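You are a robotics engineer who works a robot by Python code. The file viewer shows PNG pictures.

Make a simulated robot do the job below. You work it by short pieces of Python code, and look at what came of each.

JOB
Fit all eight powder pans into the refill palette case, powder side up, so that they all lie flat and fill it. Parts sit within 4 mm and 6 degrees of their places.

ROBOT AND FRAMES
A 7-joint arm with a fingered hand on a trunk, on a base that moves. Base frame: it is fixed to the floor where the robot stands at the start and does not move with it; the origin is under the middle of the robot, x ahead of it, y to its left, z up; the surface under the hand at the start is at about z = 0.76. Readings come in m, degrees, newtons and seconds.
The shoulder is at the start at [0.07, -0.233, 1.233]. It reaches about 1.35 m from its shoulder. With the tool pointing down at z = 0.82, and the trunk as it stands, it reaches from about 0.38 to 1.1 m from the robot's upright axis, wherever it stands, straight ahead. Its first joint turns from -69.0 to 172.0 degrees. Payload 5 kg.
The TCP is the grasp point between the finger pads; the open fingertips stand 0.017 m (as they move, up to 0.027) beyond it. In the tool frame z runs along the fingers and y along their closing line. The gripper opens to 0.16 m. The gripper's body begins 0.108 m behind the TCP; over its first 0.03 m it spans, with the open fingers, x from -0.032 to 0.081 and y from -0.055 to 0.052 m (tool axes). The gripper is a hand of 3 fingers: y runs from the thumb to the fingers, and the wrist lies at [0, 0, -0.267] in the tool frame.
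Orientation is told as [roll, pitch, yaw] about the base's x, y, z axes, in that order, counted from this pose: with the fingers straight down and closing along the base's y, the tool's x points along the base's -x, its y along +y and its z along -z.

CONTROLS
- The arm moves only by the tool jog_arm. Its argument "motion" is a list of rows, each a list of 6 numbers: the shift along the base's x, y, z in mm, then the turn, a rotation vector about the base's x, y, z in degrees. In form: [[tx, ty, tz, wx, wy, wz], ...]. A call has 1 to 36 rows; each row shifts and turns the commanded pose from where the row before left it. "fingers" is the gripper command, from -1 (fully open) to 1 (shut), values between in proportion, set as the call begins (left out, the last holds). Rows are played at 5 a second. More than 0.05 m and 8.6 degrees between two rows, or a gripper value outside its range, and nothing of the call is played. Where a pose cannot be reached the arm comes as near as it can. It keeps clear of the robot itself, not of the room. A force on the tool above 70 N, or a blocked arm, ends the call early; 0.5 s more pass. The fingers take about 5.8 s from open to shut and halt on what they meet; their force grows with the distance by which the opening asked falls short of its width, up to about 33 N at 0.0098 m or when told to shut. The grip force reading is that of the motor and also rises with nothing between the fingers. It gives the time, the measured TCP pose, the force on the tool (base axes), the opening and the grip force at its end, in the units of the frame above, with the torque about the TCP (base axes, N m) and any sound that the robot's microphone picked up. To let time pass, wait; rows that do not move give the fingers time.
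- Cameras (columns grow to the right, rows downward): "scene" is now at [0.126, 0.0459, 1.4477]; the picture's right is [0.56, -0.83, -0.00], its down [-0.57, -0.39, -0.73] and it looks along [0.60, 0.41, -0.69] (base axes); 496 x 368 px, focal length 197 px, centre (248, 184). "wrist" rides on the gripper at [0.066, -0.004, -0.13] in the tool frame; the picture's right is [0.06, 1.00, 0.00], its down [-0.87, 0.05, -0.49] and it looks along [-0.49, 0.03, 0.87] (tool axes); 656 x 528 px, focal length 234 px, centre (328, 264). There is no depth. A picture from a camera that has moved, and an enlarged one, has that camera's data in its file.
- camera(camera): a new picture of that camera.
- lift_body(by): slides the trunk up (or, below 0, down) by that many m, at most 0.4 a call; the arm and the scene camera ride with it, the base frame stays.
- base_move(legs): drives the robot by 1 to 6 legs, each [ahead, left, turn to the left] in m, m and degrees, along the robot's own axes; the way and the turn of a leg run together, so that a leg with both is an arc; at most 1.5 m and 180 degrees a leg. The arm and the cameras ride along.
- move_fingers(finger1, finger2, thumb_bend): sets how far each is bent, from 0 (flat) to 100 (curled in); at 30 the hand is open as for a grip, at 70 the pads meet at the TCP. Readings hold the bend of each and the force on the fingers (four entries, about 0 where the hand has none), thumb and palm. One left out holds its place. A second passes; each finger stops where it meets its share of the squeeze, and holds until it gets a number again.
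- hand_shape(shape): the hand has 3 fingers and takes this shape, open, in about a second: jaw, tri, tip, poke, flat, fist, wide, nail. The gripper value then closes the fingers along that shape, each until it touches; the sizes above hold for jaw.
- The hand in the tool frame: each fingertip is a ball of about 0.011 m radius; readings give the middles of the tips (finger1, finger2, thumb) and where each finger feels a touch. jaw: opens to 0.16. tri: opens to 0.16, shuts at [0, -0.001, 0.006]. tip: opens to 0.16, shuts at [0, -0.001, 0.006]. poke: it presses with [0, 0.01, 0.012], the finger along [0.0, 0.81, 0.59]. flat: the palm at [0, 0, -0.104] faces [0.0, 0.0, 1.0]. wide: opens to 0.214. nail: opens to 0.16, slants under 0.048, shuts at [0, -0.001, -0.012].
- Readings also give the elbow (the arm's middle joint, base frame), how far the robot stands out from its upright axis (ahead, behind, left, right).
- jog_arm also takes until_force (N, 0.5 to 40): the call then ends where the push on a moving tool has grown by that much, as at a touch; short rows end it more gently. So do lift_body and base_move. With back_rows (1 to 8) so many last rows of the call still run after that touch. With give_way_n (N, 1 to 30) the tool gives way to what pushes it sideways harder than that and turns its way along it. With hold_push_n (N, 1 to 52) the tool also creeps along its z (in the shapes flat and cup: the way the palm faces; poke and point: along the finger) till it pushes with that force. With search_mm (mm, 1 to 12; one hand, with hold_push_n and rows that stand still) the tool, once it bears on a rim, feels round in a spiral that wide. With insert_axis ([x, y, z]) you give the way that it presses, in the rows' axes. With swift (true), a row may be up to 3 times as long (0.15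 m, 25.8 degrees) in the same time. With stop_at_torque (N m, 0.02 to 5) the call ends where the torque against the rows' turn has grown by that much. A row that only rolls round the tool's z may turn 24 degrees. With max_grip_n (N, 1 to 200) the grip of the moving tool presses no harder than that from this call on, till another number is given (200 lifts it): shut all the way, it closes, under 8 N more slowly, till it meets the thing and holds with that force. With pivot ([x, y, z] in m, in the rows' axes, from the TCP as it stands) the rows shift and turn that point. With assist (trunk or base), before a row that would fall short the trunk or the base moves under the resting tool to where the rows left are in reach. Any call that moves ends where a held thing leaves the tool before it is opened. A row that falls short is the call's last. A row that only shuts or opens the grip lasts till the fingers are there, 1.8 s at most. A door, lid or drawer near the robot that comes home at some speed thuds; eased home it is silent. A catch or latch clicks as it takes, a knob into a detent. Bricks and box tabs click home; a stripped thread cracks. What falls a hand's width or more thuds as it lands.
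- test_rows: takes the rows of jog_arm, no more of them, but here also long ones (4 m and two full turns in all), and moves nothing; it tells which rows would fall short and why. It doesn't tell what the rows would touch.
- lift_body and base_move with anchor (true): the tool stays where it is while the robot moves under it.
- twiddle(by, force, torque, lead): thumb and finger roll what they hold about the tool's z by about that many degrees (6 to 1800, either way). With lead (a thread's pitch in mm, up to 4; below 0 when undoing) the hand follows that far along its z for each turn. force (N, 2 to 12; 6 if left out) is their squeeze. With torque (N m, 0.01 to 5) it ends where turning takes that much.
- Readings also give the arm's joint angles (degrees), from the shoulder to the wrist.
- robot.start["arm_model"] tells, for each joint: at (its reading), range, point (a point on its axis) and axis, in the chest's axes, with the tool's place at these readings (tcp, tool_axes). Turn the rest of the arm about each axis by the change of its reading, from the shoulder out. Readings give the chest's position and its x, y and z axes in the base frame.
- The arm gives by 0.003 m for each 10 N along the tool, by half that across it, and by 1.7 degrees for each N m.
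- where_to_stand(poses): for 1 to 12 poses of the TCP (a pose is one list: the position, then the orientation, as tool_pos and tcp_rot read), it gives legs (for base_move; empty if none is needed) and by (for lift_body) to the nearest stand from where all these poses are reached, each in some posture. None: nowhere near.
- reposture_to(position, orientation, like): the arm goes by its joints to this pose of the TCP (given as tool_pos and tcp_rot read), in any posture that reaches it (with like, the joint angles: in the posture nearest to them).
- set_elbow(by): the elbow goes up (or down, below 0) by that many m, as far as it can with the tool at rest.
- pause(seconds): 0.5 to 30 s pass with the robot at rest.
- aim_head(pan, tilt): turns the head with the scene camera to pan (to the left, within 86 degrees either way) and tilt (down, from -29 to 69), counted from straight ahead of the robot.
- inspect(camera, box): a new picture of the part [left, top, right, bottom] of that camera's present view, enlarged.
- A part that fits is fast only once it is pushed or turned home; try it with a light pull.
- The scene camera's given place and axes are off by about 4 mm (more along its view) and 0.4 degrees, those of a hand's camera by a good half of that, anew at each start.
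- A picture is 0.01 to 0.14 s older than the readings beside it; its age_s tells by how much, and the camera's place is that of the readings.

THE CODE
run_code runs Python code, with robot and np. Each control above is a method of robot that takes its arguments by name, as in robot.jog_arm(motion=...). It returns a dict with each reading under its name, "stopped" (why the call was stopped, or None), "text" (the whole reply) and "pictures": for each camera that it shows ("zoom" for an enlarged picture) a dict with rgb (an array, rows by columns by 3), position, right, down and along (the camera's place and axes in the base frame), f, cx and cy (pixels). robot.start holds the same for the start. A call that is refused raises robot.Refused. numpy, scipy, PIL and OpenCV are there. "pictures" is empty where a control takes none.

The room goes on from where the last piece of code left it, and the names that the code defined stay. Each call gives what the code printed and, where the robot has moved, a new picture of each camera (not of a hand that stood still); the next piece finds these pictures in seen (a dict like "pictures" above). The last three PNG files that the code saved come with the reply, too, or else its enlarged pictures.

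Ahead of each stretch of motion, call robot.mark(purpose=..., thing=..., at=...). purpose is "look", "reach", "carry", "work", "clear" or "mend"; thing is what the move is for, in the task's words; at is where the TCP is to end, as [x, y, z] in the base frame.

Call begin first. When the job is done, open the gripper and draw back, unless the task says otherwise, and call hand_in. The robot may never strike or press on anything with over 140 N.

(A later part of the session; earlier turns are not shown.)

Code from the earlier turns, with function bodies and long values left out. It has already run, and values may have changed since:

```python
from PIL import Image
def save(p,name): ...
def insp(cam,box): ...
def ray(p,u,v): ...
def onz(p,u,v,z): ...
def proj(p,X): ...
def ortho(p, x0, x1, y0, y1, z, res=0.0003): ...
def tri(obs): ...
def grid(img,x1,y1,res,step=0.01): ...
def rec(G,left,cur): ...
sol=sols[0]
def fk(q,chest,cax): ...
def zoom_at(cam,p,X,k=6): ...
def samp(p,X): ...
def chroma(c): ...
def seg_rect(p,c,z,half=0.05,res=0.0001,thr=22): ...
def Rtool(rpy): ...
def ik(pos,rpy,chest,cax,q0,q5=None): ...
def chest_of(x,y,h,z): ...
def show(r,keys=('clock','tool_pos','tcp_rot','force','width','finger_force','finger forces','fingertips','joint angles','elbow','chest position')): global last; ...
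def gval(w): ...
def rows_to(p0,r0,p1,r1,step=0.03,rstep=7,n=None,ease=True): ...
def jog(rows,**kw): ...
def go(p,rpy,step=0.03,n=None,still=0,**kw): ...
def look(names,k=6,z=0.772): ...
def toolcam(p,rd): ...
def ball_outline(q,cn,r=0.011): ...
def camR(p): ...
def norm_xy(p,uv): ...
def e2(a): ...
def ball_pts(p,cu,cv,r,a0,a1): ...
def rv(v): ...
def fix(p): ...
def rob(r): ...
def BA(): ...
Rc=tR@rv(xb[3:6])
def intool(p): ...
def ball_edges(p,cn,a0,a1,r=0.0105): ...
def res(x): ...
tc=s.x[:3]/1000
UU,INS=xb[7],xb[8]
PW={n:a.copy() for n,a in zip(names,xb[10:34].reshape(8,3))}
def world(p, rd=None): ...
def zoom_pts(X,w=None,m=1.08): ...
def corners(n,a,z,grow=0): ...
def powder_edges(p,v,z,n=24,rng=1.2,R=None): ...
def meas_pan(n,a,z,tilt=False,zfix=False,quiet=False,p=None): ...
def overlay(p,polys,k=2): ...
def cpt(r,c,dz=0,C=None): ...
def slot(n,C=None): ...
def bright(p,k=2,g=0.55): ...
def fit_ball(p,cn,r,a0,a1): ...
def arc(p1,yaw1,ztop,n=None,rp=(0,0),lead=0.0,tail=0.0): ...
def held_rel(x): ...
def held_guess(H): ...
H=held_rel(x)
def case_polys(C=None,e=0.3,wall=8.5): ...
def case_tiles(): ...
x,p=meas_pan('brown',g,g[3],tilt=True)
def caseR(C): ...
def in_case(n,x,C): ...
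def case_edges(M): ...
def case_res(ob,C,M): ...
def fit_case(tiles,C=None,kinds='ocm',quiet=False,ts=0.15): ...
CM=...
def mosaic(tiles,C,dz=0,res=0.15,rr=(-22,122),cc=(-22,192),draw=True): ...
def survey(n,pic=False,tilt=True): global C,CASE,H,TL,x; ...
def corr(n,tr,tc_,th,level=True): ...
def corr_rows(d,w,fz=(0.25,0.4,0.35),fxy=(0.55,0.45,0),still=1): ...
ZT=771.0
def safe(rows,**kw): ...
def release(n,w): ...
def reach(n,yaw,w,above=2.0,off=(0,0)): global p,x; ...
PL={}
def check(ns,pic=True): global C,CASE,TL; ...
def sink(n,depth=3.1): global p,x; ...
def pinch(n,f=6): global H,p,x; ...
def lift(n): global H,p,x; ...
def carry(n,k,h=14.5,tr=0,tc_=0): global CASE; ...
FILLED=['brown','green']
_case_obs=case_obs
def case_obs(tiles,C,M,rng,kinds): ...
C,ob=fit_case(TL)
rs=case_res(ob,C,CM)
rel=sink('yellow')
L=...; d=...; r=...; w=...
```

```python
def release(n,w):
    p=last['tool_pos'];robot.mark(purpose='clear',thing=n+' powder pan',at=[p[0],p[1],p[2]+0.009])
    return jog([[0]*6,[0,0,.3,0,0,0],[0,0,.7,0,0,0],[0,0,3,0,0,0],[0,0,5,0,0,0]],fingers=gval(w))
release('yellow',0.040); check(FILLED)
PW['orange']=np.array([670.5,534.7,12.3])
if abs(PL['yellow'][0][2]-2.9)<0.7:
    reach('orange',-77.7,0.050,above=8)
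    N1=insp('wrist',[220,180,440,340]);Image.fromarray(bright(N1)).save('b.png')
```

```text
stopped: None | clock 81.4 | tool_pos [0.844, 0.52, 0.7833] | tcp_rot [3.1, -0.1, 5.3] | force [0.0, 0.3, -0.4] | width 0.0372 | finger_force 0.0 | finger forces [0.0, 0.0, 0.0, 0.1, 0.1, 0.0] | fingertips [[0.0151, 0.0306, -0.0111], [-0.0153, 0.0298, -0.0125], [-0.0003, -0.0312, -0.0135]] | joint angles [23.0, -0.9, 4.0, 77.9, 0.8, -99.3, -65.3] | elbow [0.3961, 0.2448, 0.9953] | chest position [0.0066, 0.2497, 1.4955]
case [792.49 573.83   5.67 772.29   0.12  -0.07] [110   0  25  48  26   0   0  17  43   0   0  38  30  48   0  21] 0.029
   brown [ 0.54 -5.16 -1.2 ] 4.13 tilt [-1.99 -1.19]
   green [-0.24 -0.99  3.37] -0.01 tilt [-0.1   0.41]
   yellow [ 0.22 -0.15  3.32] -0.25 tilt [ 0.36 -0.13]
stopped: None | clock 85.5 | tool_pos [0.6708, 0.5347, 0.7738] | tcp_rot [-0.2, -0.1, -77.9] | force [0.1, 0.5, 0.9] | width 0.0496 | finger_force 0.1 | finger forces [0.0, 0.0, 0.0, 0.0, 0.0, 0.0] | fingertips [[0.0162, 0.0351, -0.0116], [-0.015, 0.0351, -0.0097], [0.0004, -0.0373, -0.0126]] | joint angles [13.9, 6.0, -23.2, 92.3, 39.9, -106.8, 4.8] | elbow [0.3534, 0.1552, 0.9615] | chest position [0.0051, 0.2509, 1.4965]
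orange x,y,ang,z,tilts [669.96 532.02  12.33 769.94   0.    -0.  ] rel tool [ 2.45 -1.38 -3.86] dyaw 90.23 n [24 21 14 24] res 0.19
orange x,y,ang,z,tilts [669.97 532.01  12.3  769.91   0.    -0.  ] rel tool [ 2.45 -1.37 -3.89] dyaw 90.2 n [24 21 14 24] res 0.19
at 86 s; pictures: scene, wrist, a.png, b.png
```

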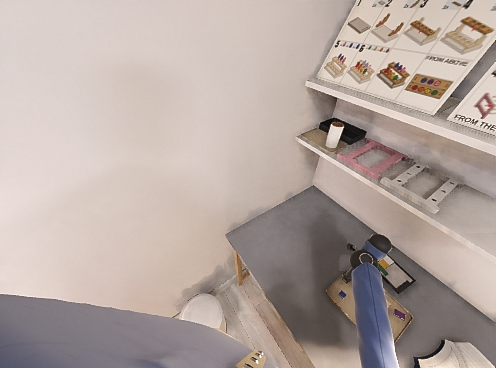

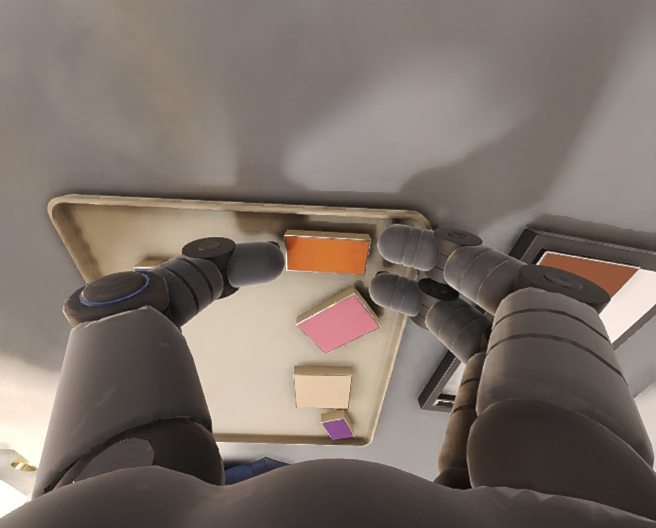

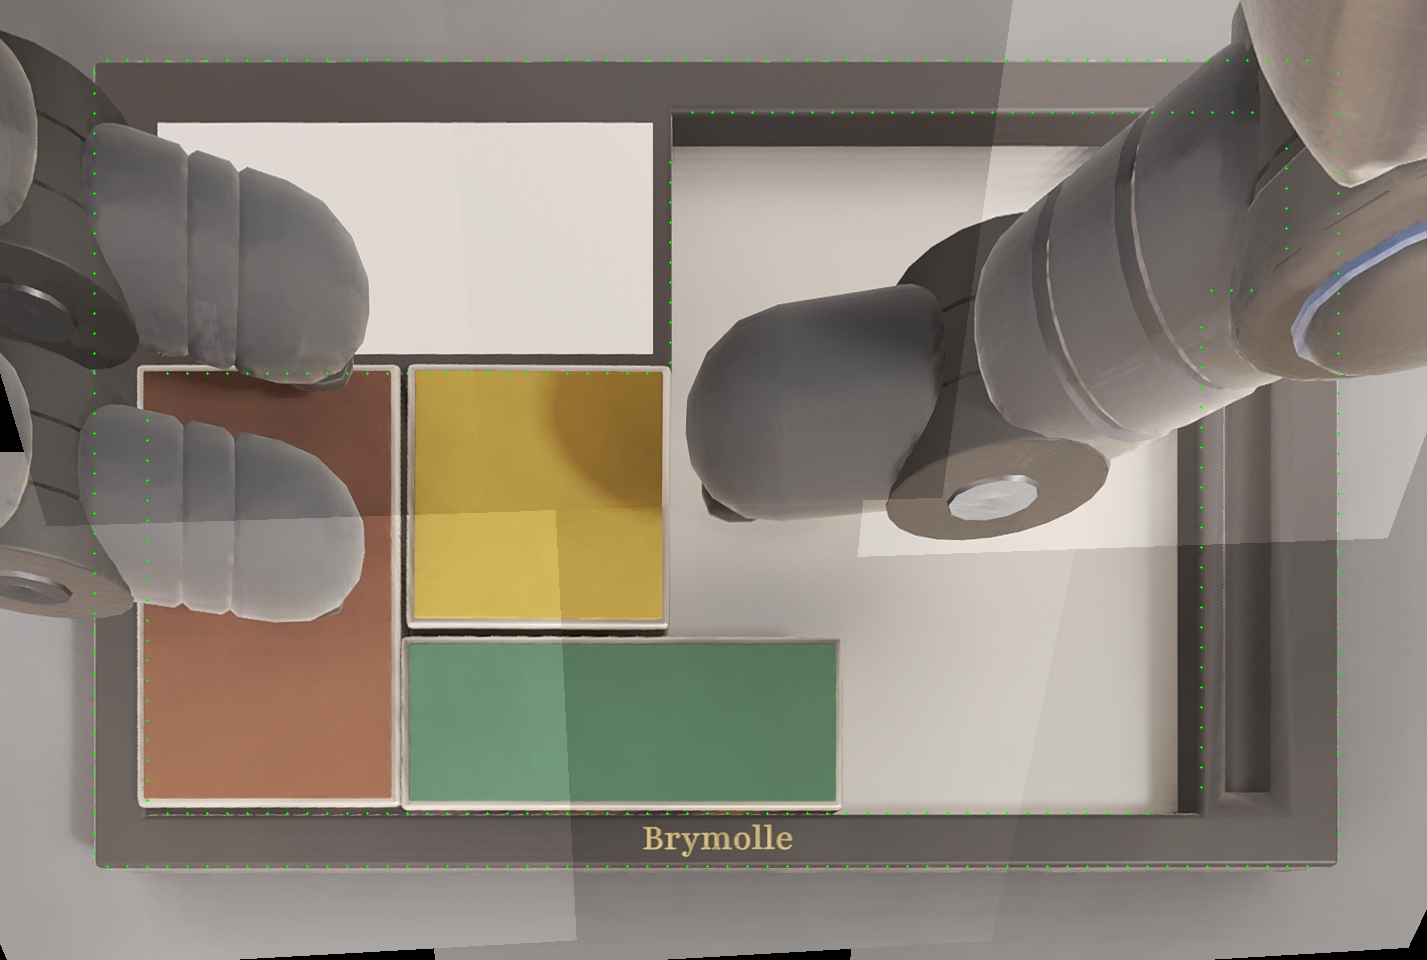

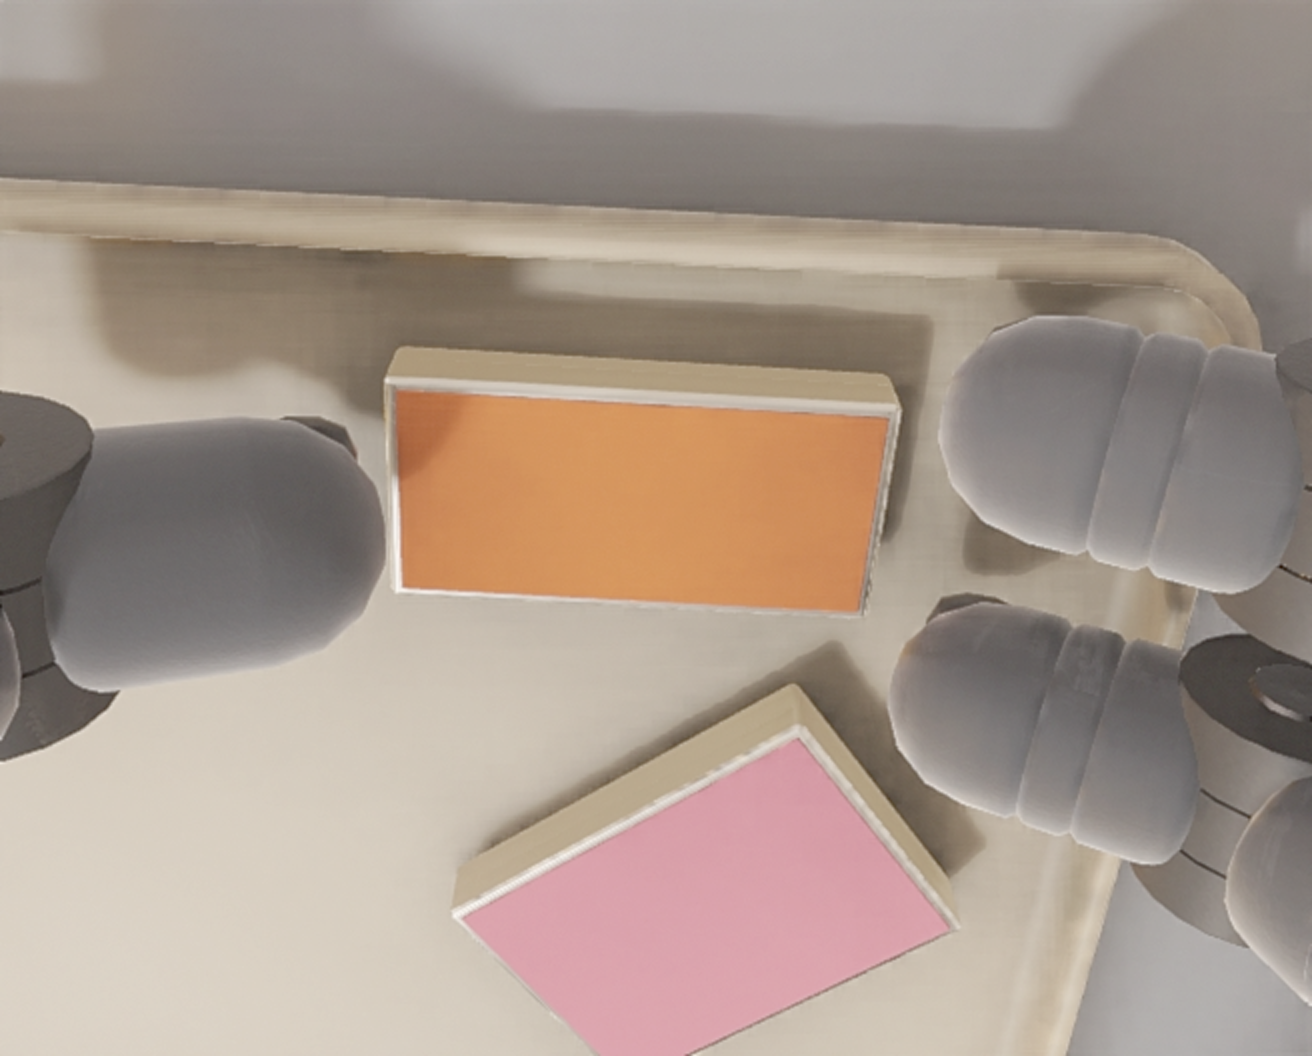

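```python
def sink(n,depth=3.1):
    global x,p
    rel,a=held_rel(x);a=(a+45)%90-45;d=rv([0,0,last['tcp_rot'][2]])@(rel-[0,-0.7,depth])
    w=np.array([-last['tcp_rot'][0]+0.1,-last['tcp_rot'][1],a])
    jog(corr_rows(d,w,fz=(.3,.4,.3),fxy=(.6,.4,0),still=0))
    x,p=meas_pan(n,x,x[3]);return held_rel(x)[0]
rel=sink('orange')
if 2.5<rel[2]<4.2 and abs(rel[0])<0.8:
    pinch('orange');Image.fromarray(bright(p)).save('a.png')
    if abs((H[1]+45)%90-45)<3: print(lift('orange'))
```

```text
stopped: None | clock 86.5 | tool_pos [0.6732, 0.5328, 0.7683] | tcp_rot [-0.2, -0.1, -77.9] | force [-0.5, 0.5, -0.1] | width 0.0496 | finger_force 0.1 | finger forces [0.0, 0.0, 0.0, 0.1, 0.3, 0.0] | fingertips [[0.0162, 0.0351, -0.0116], [-0.015, 0.0351, -0.0097], [0.0004, -0.0373, -0.0126]] | joint angles [13.5, 5.7, -22.6, 91.9, 39.8, -106.0, 4.3] | elbow [0.3486, 0.1564, 0.9609] | chest position [0.0051, 0.2509, 1.4965]
orange x,y,ang,z,tilts [671.82 532.25  12.31 771.    -0.    -0.  ] rel tool [ 0.25 -1.47  2.7 ] dyaw 90.21 n [24 22  8 24] res 0.15
stopped: None | clock 87.9 | tool_pos [0.6721, 0.5333, 0.7678] | tcp_rot [-0.1, -0.1, -77.9] | force [1.3, 0.6, 0.9] | width 0.0439 | finger_force 5.7 | finger forces [2.8, 3.8, 0.0, 0.1, 5.5, 0.1] | fingertips [[0.0154, 0.0307, -0.0116], [-0.0154, 0.0312, -0.0112], [-0.0003, -0.035, -0.0126]] | joint angles [13.5, 5.7, -22.7, 91.9, 39.8, -106.0, 4.4] | elbow [0.3486, 0.1564, 0.9609] | chest position [0.0049, 0.2508, 1.4965]
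orange x,y,ang,z,tilts [672.38 531.68  12.21 766.85  -3.39   0.97] rel tool [ 1.64 -0.07 -0.95] dyaw 90.11 n [20 20  7 24] res 0.23
[[0.0133, 0.0241, -0.0034], [-0.011, 0.0251, -0.002], [0.0025, -0.0271, -0.0024]] [-0.15, -0.07, 1.03]
stopped: None | clock 88.9 | tool_pos [0.6714, 0.5328, 0.7787] | tcp_rot [-0.1, -0.1, -77.8] | force [1.4, 2.1, 0.2] | width 0.0442 | finger_force 5.8 | finger forces [2.2, 3.6, 0.1, 0.0, 5.5, 0.0] | fingertips [[0.0152, 0.0308, -0.0109], [-0.0154, 0.0312, -0.0112], [0.0004, -0.0344, -0.0132]] | joint angles [13.8, 6.2, -23.2, 92.9, 39.7, -107.1, 5.0] | elbow [0.353, 0.1525, 0.9618] | chest position [0.0051, 0.2508, 1.4965]
orange x,y,ang,z,tilts [671.66 531.21  12.12 777.71  -3.7    1.71] rel tool [ 1.6  -0.08 -0.99] dyaw 89.92 n [20 20  7 24] res 0.2
[[0.0122, 0.0255, -0.0019], [-0.0105, 0.0246, -0.0005], [0.0031, -0.0268, -0.0018]]
True
at 89 s; pictures: scene, wrist, a.png, b.png
```

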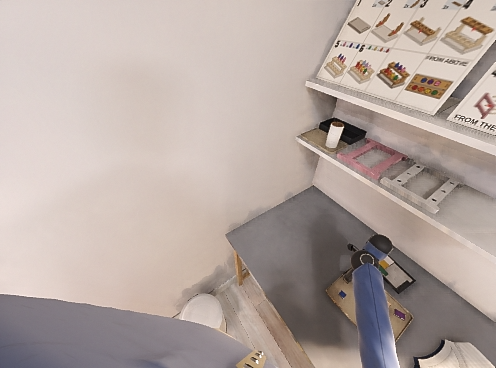

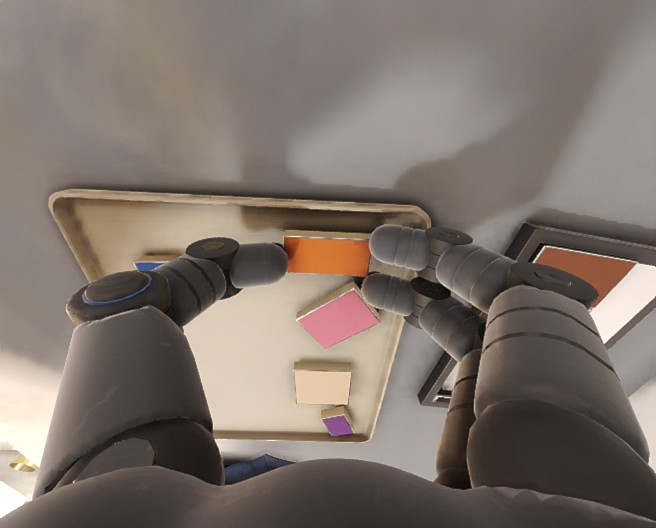

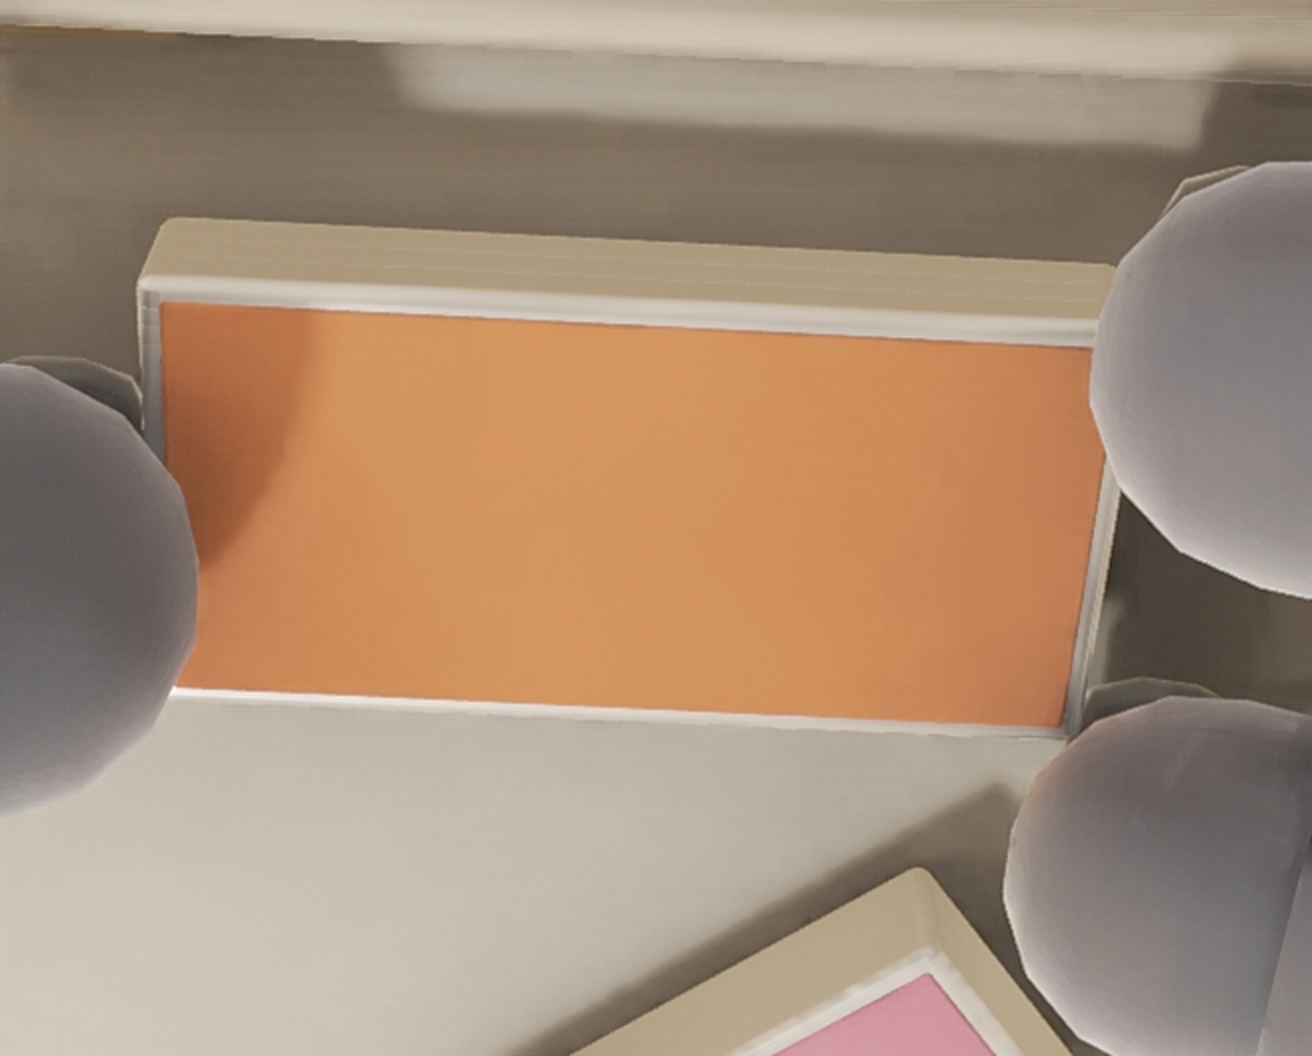

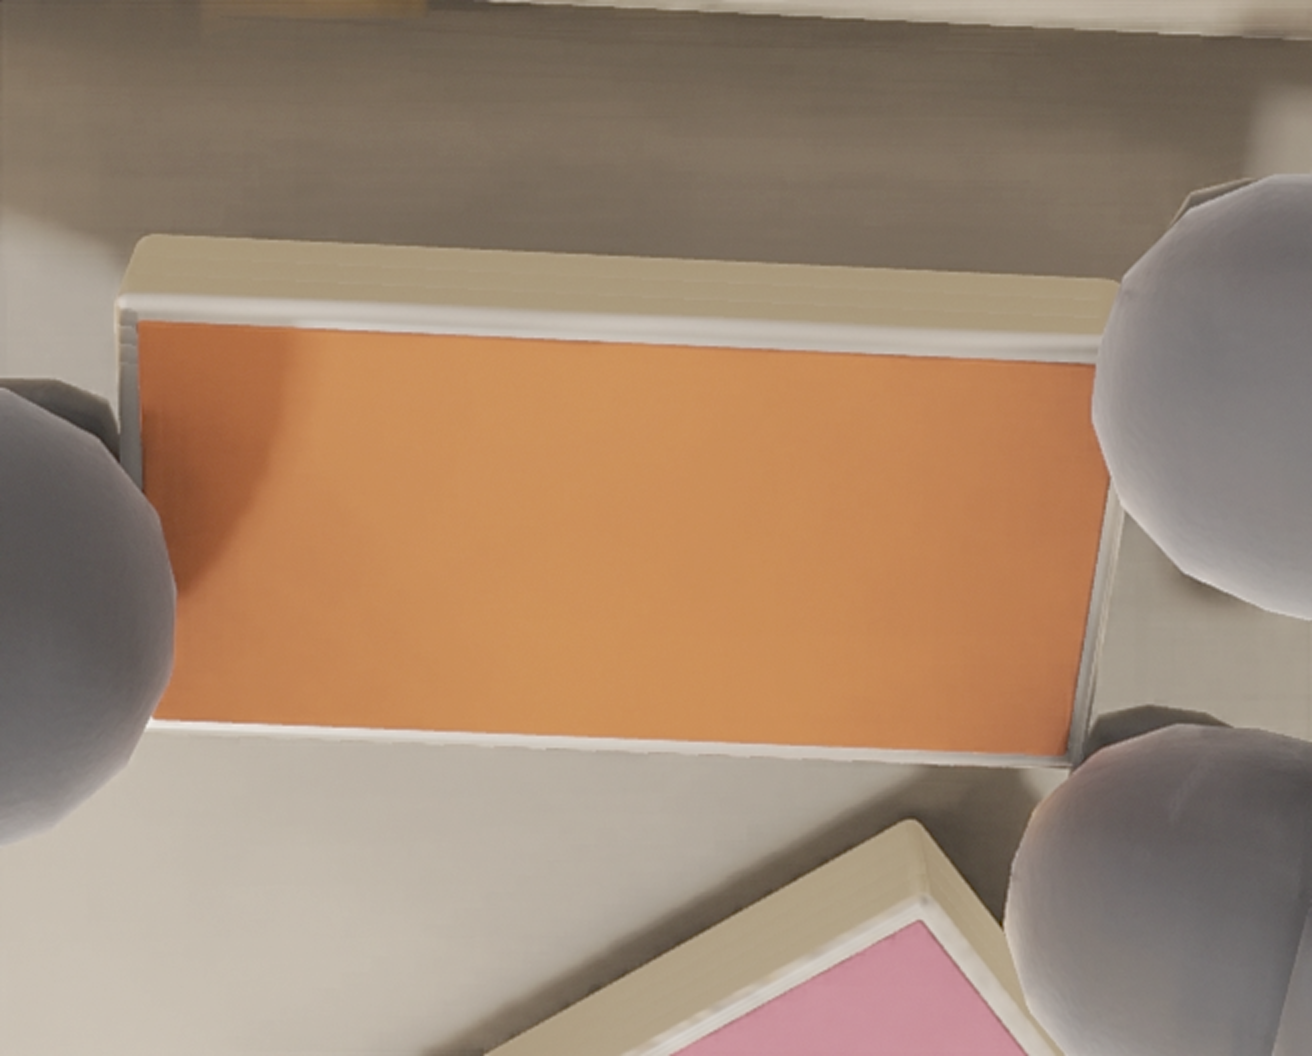

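```python
def powder_edges(p,v,z,n=24,rng=1.2,R=None):
    out=[];ids=[];n=32
    R=rv([0,0,v[2]]) if R is None else R
    c0=np.array([v[0],v[1],z*1000])
    tips=[]
    for cn,rr in zip(last['fingertips'],(11,11,12)):
        for t in (0,5,10,15,20,25,30): tips.append((np.array(cn)*1000+[0,np.sign(cn[1])*t*0.9,-t*0.42]-tc*1000,rr+(0.9 if t<20 else 4)))
    def hidden(X):
        d=norm_xy(p,proj(p,X))@Rc.T;d/=np.linalg.norm(d,axis=-1,keepdims=True)
        return np.any([np.linalg.norm(np.cross(c_,d),axis=-1)<r_ for c_,r_ in tips],axis=0)
    Xr=(c0+np.array([[i,j,0] for i in np.linspace(-.4,.4,9)*v[3] for j in np.linspace(-.3,.3,9)*v[4]])@R.T)/1000
    ref=np.nanmedian(chroma(samp(p,Xr[~hidden(Xr)])),0)
    for k in range(4):
        nr=np.r_[e2(90*k),0];tg=np.r_[e2(90*k+90),0];h=v[3+k%2]/2;l=v[4-k%2]/2
        s=np.linspace(-l+.5,l-.5,n)[:,None,None];d=np.arange(-rng-.5,rng,0.025)
        X=(c0+(tg*s+nr*(h+d[None,:,None]))@R.T)/1000
        C=samp(p,X)
        for i in range(n):
            if np.isnan(C[i]).any(): continue
            if np.linalg.norm(chroma(C[i,:20].mean(0))-ref)>0.06: continue
            dd=np.linalg.norm(C[i,20:]-C[i,:-20],axis=1)/(np.linalg.norm(C[i,:-20],axis=1)+5)
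            j=np.argmax(dd>0.11)
            if j<1: continue
            t=(0.11-dd[j-1])/(dd[j]-dd[j-1]);Xe=X[i,j+19]*(1-t)+X[i,j+20]*t
            out.append(Xe);ids.append(k)
    out=np.array(out);m=~hidden(out)
    return norm_xy(p,proj(p,out[m])),np.array(ids)[m]
H=(np.array([0.25,-1.4,2.4]),90.1)
g=held_guess(H);x,p=meas_pan('orange',g,g[3],tilt=True);x,p=meas_pan('orange',x,x[3],tilt=True);H=held_rel(x)
if 1.3<H[0][2]<3.5:
    FILLED.append('orange');carry('orange',0,h=14,tr=0,tc_=-0.3)
```

```text
orange x,y,ang,z,tilts [669.79 533.59  12.64 783.05   1.24   0.71] rel tool [-1.11 -1.4   4.35] dyaw 90.44 n [20 26  0 31] res 0.13
orange x,y,ang,z,tilts [669.77 533.65  12.6  783.16   1.37   0.73] rel tool [-1.18 -1.42  4.46] dyaw 90.4 n [20 25  0 31] res 0.12
at 89 s; pictures: 323_zoom.png, 325_zoom.png
```

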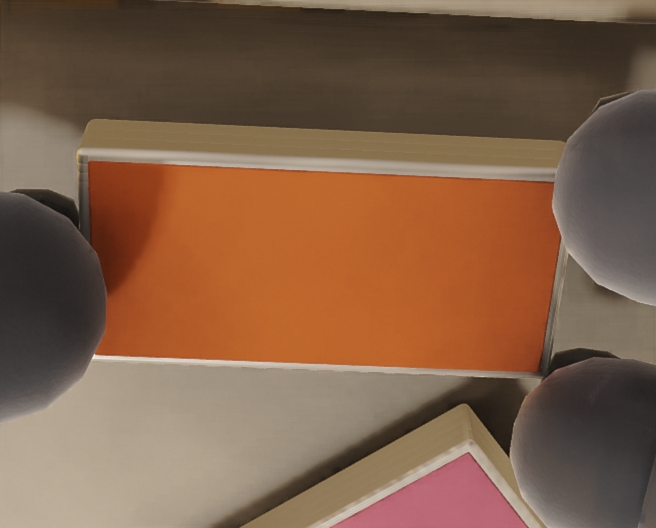

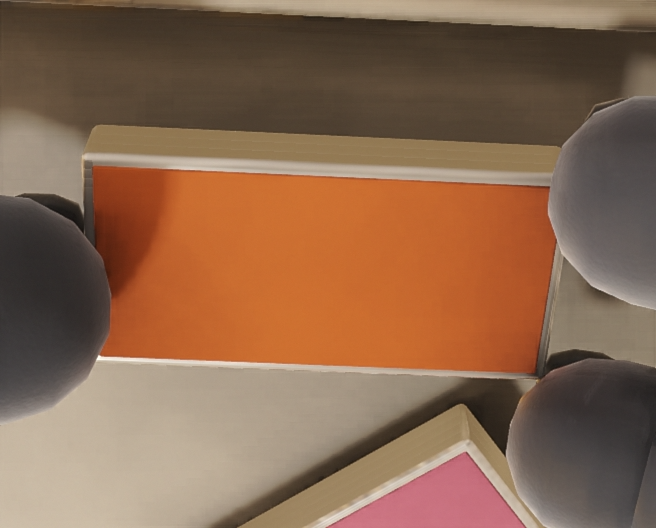

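```python
import types
co=powder_edges.__code__
powder_edges=types.FunctionType(co.replace(co_consts=tuple(0.13 if c_==0.06 else c_ for c_ in co.co_consts)),globals(),'powder_edges',powder_edges.__defaults__)
H=(np.array([0.25,-1.4,2.4]),90.1)
g=held_guess(H);x,p=meas_pan('orange',g,g[3],tilt=True);x,p=meas_pan('orange',x,x[3],tilt=True);H=held_rel(x)
Image.fromarray(overlay(p,[(corners('orange',x,x[3],-0.965),(0,255,0))])).save('b.png')
if 1.3<H[0][2]<3.5:
    FILLED.append('orange');carry('orange',0,h=14,tr=0,tc_=-0.3)
```

```text
orange x,y,ang,z,tilts [670.45 532.74  12.5  781.14  -0.43   0.96] rel tool [-0.14 -0.94  2.44] dyaw 90.3 n [20 30 10 31] res 0.15
orange x,y,ang,z,tilts [670.4  532.82  12.42 781.31  -0.26   1.05] rel tool [-0.23 -0.97  2.61] dyaw 90.22 n [20 30  9 31] res 0.17
stopped: None | clock 93.0 | tool_pos [0.8996, 0.4398, 0.7815] | tcp_rot [-0.4, 0.2, 5.8] | force [0.0, 0.3, -0.6] | width 0.0443 | finger_force 5.9 | finger forces [1.8, 3.9, 0.0, 0.0, 5.5, 0.1] | fingertips [[0.0151, 0.0308, -0.011], [-0.0147, 0.03, -0.0114], [0.0001, -0.0353, -0.0128]] | joint angles [24.5, 3.6, 7.1, 75.2, 0.0, -100.0, -69.6] | elbow [0.431, 0.2138, 1.0006] | chest position [0.0072, 0.2506, 1.4948]
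orange x,y,ang,z,tilts [899.36 438.2   95.98 784.01  -2.34  -0.21] rel tool [-0.4  -1.57  2.51] dyaw 90.18 n [19 30 12 30] res 0.2
case [792.11 573.63   5.8  770.98  -0.04  -0.03] [38 82 57 53 27  0  0  0  1  0  0 46 48  0 18  3] 0.037
offset r,c,height [ 1.03  1.   12.9 ] angle 0.18
at 93 s; pictures: scene, wrist, b.png, a.png
```

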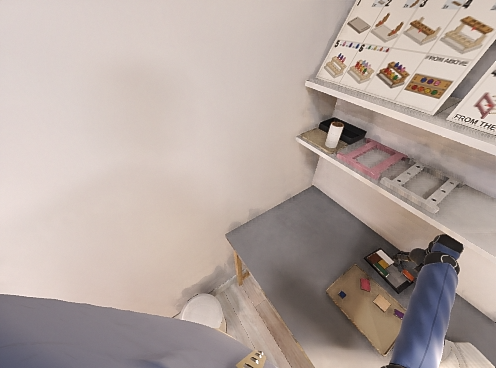

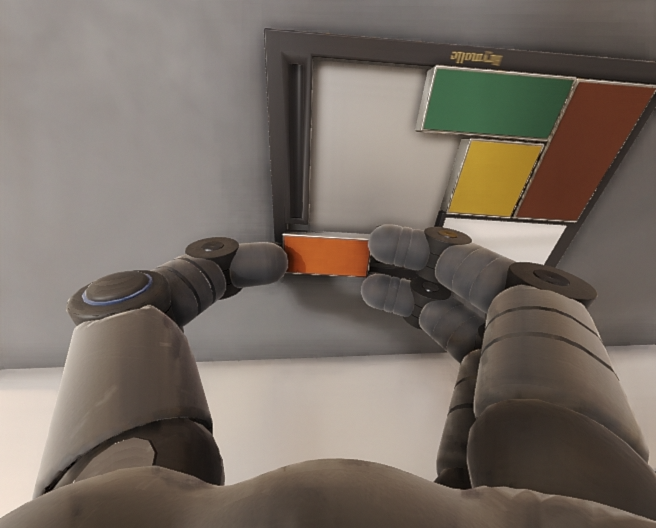

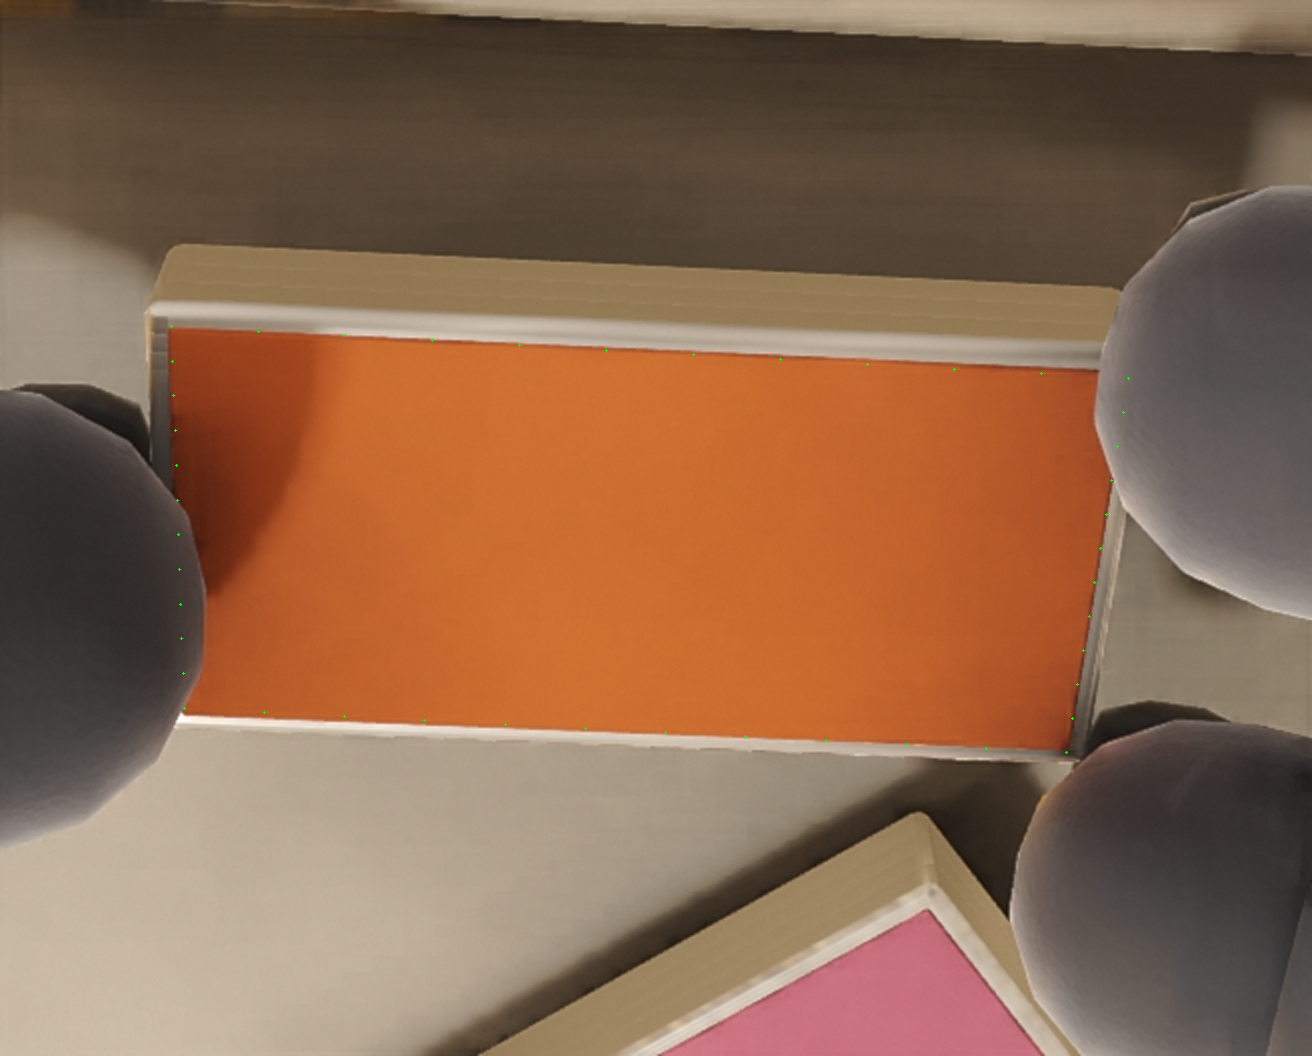

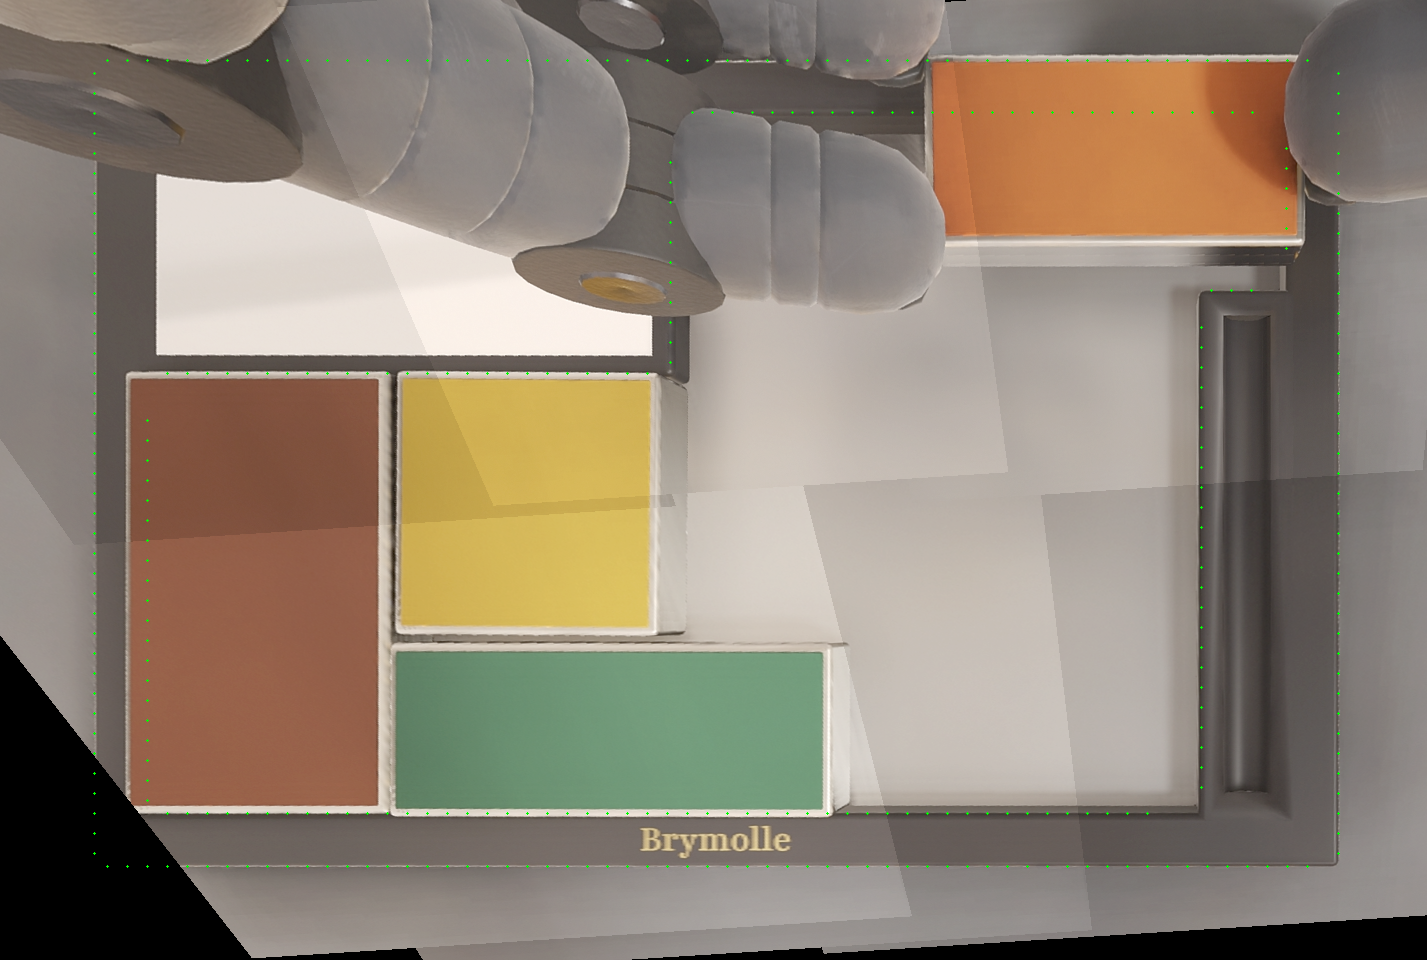

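```python
d,w=corr('orange',-0.1,-0.2,9.4)
r=jog(corr_rows(d,w,fz=(.25,.35,.4),fxy=(.55,.45,0),still=0),until_force=3)
L,a=survey('orange',True)
if r['stopped'] is None and abs(L[0])<0.65 and L[1]<0.5 and np.abs(x[4:]).max()<2:
    d,w=corr('orange',-0.1,0.3,3.0,level=False)
    r=jog(corr_rows(d,w,fz=(.2,.25,.25,.2,.1),fxy=(.2,.3,.3,.2,0),still=0),until_force=3)
    L,a=survey('orange',True)
```

```text
move [-1.24  1.08 -3.5 ] [-0.49  2.27 -0.18]
stopped: None | clock 94.0 | tool_pos [0.8994, 0.4415, 0.7783] | tcp_rot [-0.3, 2.4, 5.7] | force [0.5, -0.2, -0.7] | width 0.0443 | finger_force 6.0 | finger forces [1.9, 3.9, 0.0, 0.0, 5.5, 0.0] | fingertips [[0.0151, 0.0308, -0.011], [-0.0147, 0.03, -0.0114], [0.0001, -0.0353, -0.0128]] | joint angles [25.5, 3.3, 7.9, 73.3, -0.2, -101.2, -70.0] | elbow [0.4378, 0.2211, 1.0085] | chest position [0.0072, 0.2506, 1.4948]
orange x,y,ang,z,tilts [899.27 439.89  95.93 780.81  -0.05  -0.34] rel tool [-0.29 -1.59  2.51] dyaw 90.23 n [19 30 13 30] res 0.17
case [792.82 574.49   5.67 770.89   0.11  -0.05] [33 86 58 47 27  0  0  0 13  0  0 46 48  0 16  2] 0.03
offset r,c,height [ 0.64 -0.15 10.12] angle 0.26
move [-0.69 -0.51 -7.12] [-0.   -0.   -0.26]
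stopped: None | clock 95.4 | tool_pos [0.898, 0.4398, 0.7722] | tcp_rot [-0.3, 2.6, 5.3] | force [0.0, -0.4, 0.8] | width 0.0442 | finger_force 5.7 | finger forces [2.0, 5.0, 0.0, 0.1, 6.5, 0.0] | fingertips [[0.0151, 0.0308, -0.011], [-0.0147, 0.03, -0.0114], [0.0001, -0.0353, -0.0128]] | joint angles [25.4, 3.3, 8.0, 72.8, 0.0, -100.6, -69.7] | elbow [0.4356, 0.2193, 1.006] | chest position [0.007, 0.2507, 1.4948]
orange x,y,ang,z,tilts [897.9  438.31  95.71 774.59  -0.51  -0.68] rel tool [-0.24 -1.48  2.39] dyaw 90.41 n [18 30 13 30] res 0.2
case [792.23 573.51   5.65 771.45   0.13   0.05] [21 79 50 46 27  0  0  0 15  0  0 46 48  0 16  4] 0.029
offset r,c,height [-0.16  0.36  3.56] angle 0.06
at 95 s; pictures: scene, wrist, a.png
```

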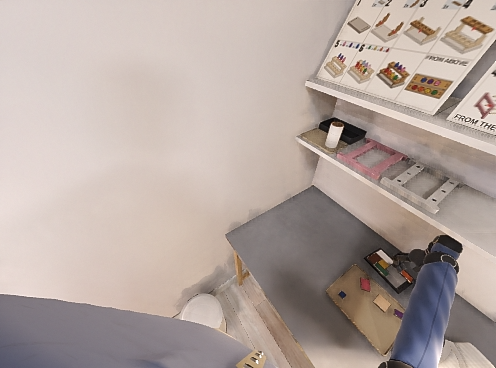

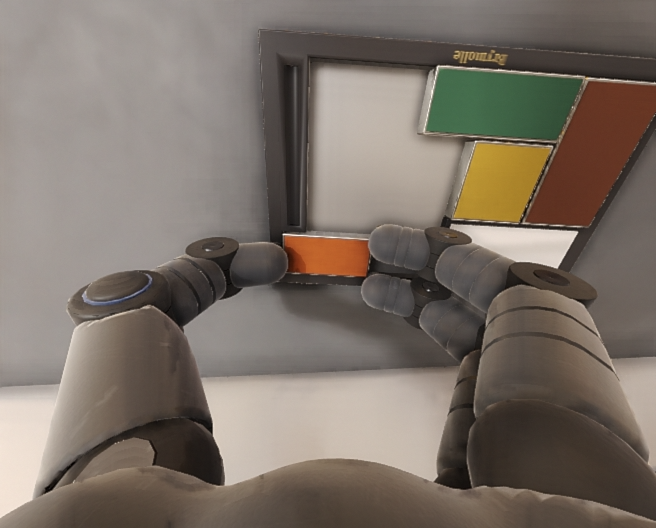

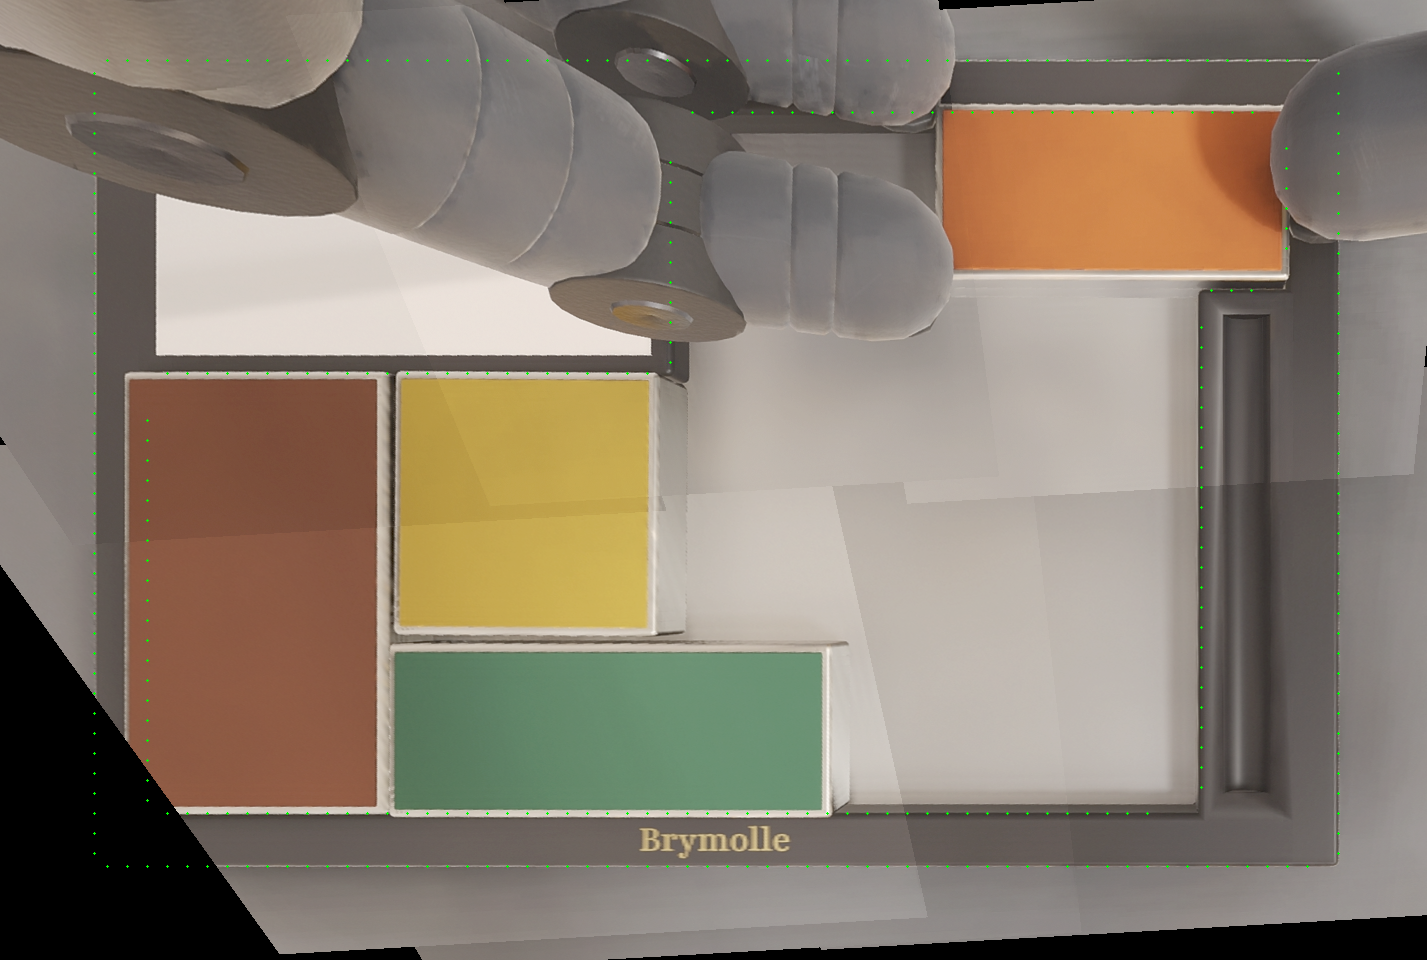

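```python
release('orange',0.051); check(FILLED)
if abs(PL['orange'][0][2]-3.1)<0.8:
    reach('pink',-39.4,0.051,above=5)
    for n_ in ('beige','purple'):
        try: meas_pan(n_,PW[n_],ZT)
        except Exception as ex: print(ex)
    rel=sink('pink')
    if 2.4<rel[2]<4.2:
        pinch('pink')
        if lift('pink'):
            FILLED.append('pink');carry('pink',-90,h=15.5,tr=0,tc_=0)
```

```text
stopped: None | clock 97.7 | tool_pos [0.8984, 0.4403, 0.7803] | tcp_rot [-0.3, 2.6, 5.3] | force [-0.5, 0.2, 0.1] | width 0.0502 | finger_force 0.0 | finger forces [0.0, 0.0, 0.0, 0.0, 0.0, 0.0] | fingertips [[0.0154, 0.0356, -0.0097], [-0.0149, 0.0358, -0.0085], [-0.0003, -0.0367, -0.0109]] | joint angles [25.5, 3.3, 8.1, 73.6, -0.1, -101.4, -69.6] | elbow [0.4356, 0.2193, 1.006] | chest position [0.0072, 0.2506, 1.4947]
case [792.19 574.49   5.67 771.67   0.07   0.04] [36 86 60 48 27  0  0  2 14  0  0 46 48  0 17  3] 0.037
   brown [ 0.26 -0.51  3.3 ] -0.03 tilt [-0.03  0.09]
   green [-0.28 -1.23  3.04] -0.1 tilt [-0.04  0.27]
   yellow [ 0.2  -0.16  3.39] -0.4 tilt [0.22 0.05]
   orange [0.23 0.04 3.18] -0.08 tilt [-0.1   0.57]
stopped: None | clock 100.5 | tool_pos [0.6947, 0.4821, 0.7733] | tcp_rot [-0.1, 0.2, -39.5] | force [-0.8, 0.8, 0.3] | width 0.0505 | finger_force 0.1 | finger forces [0.0, 0.0, 0.0, 0.0, 0.1, 0.0] | fingertips [[0.0154, 0.0356, -0.0097], [-0.0149, 0.0358, -0.0085], [0.0, -0.0379, -0.0104]] | joint angles [9.8, 4.3, -12.0, 95.7, 23.7, -105.5, -28.0] | elbow [0.3166, 0.1442, 0.9484] | chest position [0.0061, 0.2498, 1.4951]
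pink x,y,ang,z,tilts [694.34 479.81  50.58 771.08  -0.    -0.  ] rel tool [ 1.17 -2.   -2.22] dyaw 90.08 n [32 32 32 32] res 0.5
pink x,y,ang,z,tilts [694.32 479.82  50.54 771.11  -0.    -0.  ] rel tool [ 1.15 -2.   -2.19] dyaw 90.04 n [32 32 32 32] res 0.47
beige x,y,ang,z,tilts [704.92 396.56 -75.46 770.51  -0.     0.  ] rel tool [ 62.3  -59.51  -2.79] dyaw -35.96 n [32 32 27 23] res 0.29
purple x,y,ang,z,tilts [738.27 336.48 -55.82 769.89  -0.     0.01] rel tool [126.25 -84.65  -3.41] dyaw -16.32 n [32 32 32 32] res 0.43
stopped: None | clock 101.3 | tool_pos [0.6937, 0.4809, 0.769] | tcp_rot [-0.1, 0.2, -39.5] | force [0.1, -0.5, 0.3] | width 0.0505 | finger_force 0.0 | finger forces [0.0, 0.4, 0.0, 0.1, 0.1, 0.0] | fingertips [[0.0154, 0.0356, -0.0097], [-0.0149, 0.0358, -0.0085], [0.0, -0.0379, -0.0104]] | joint angles [9.5, 4.2, -11.8, 95.4, 23.6, -105.0, -28.2] | elbow [0.3162, 0.1439, 0.9506] | chest position [0.006, 0.2497, 1.4951]
pink x,y,ang,z,tilts [693.73 480.43  50.6  771.37  -0.     0.  ] rel tool [ 0.32 -0.34  2.37] dyaw 90.1 n [32 32 32 32] res 0.42
at 101 s; pictures: scene, wrist, a.png
```

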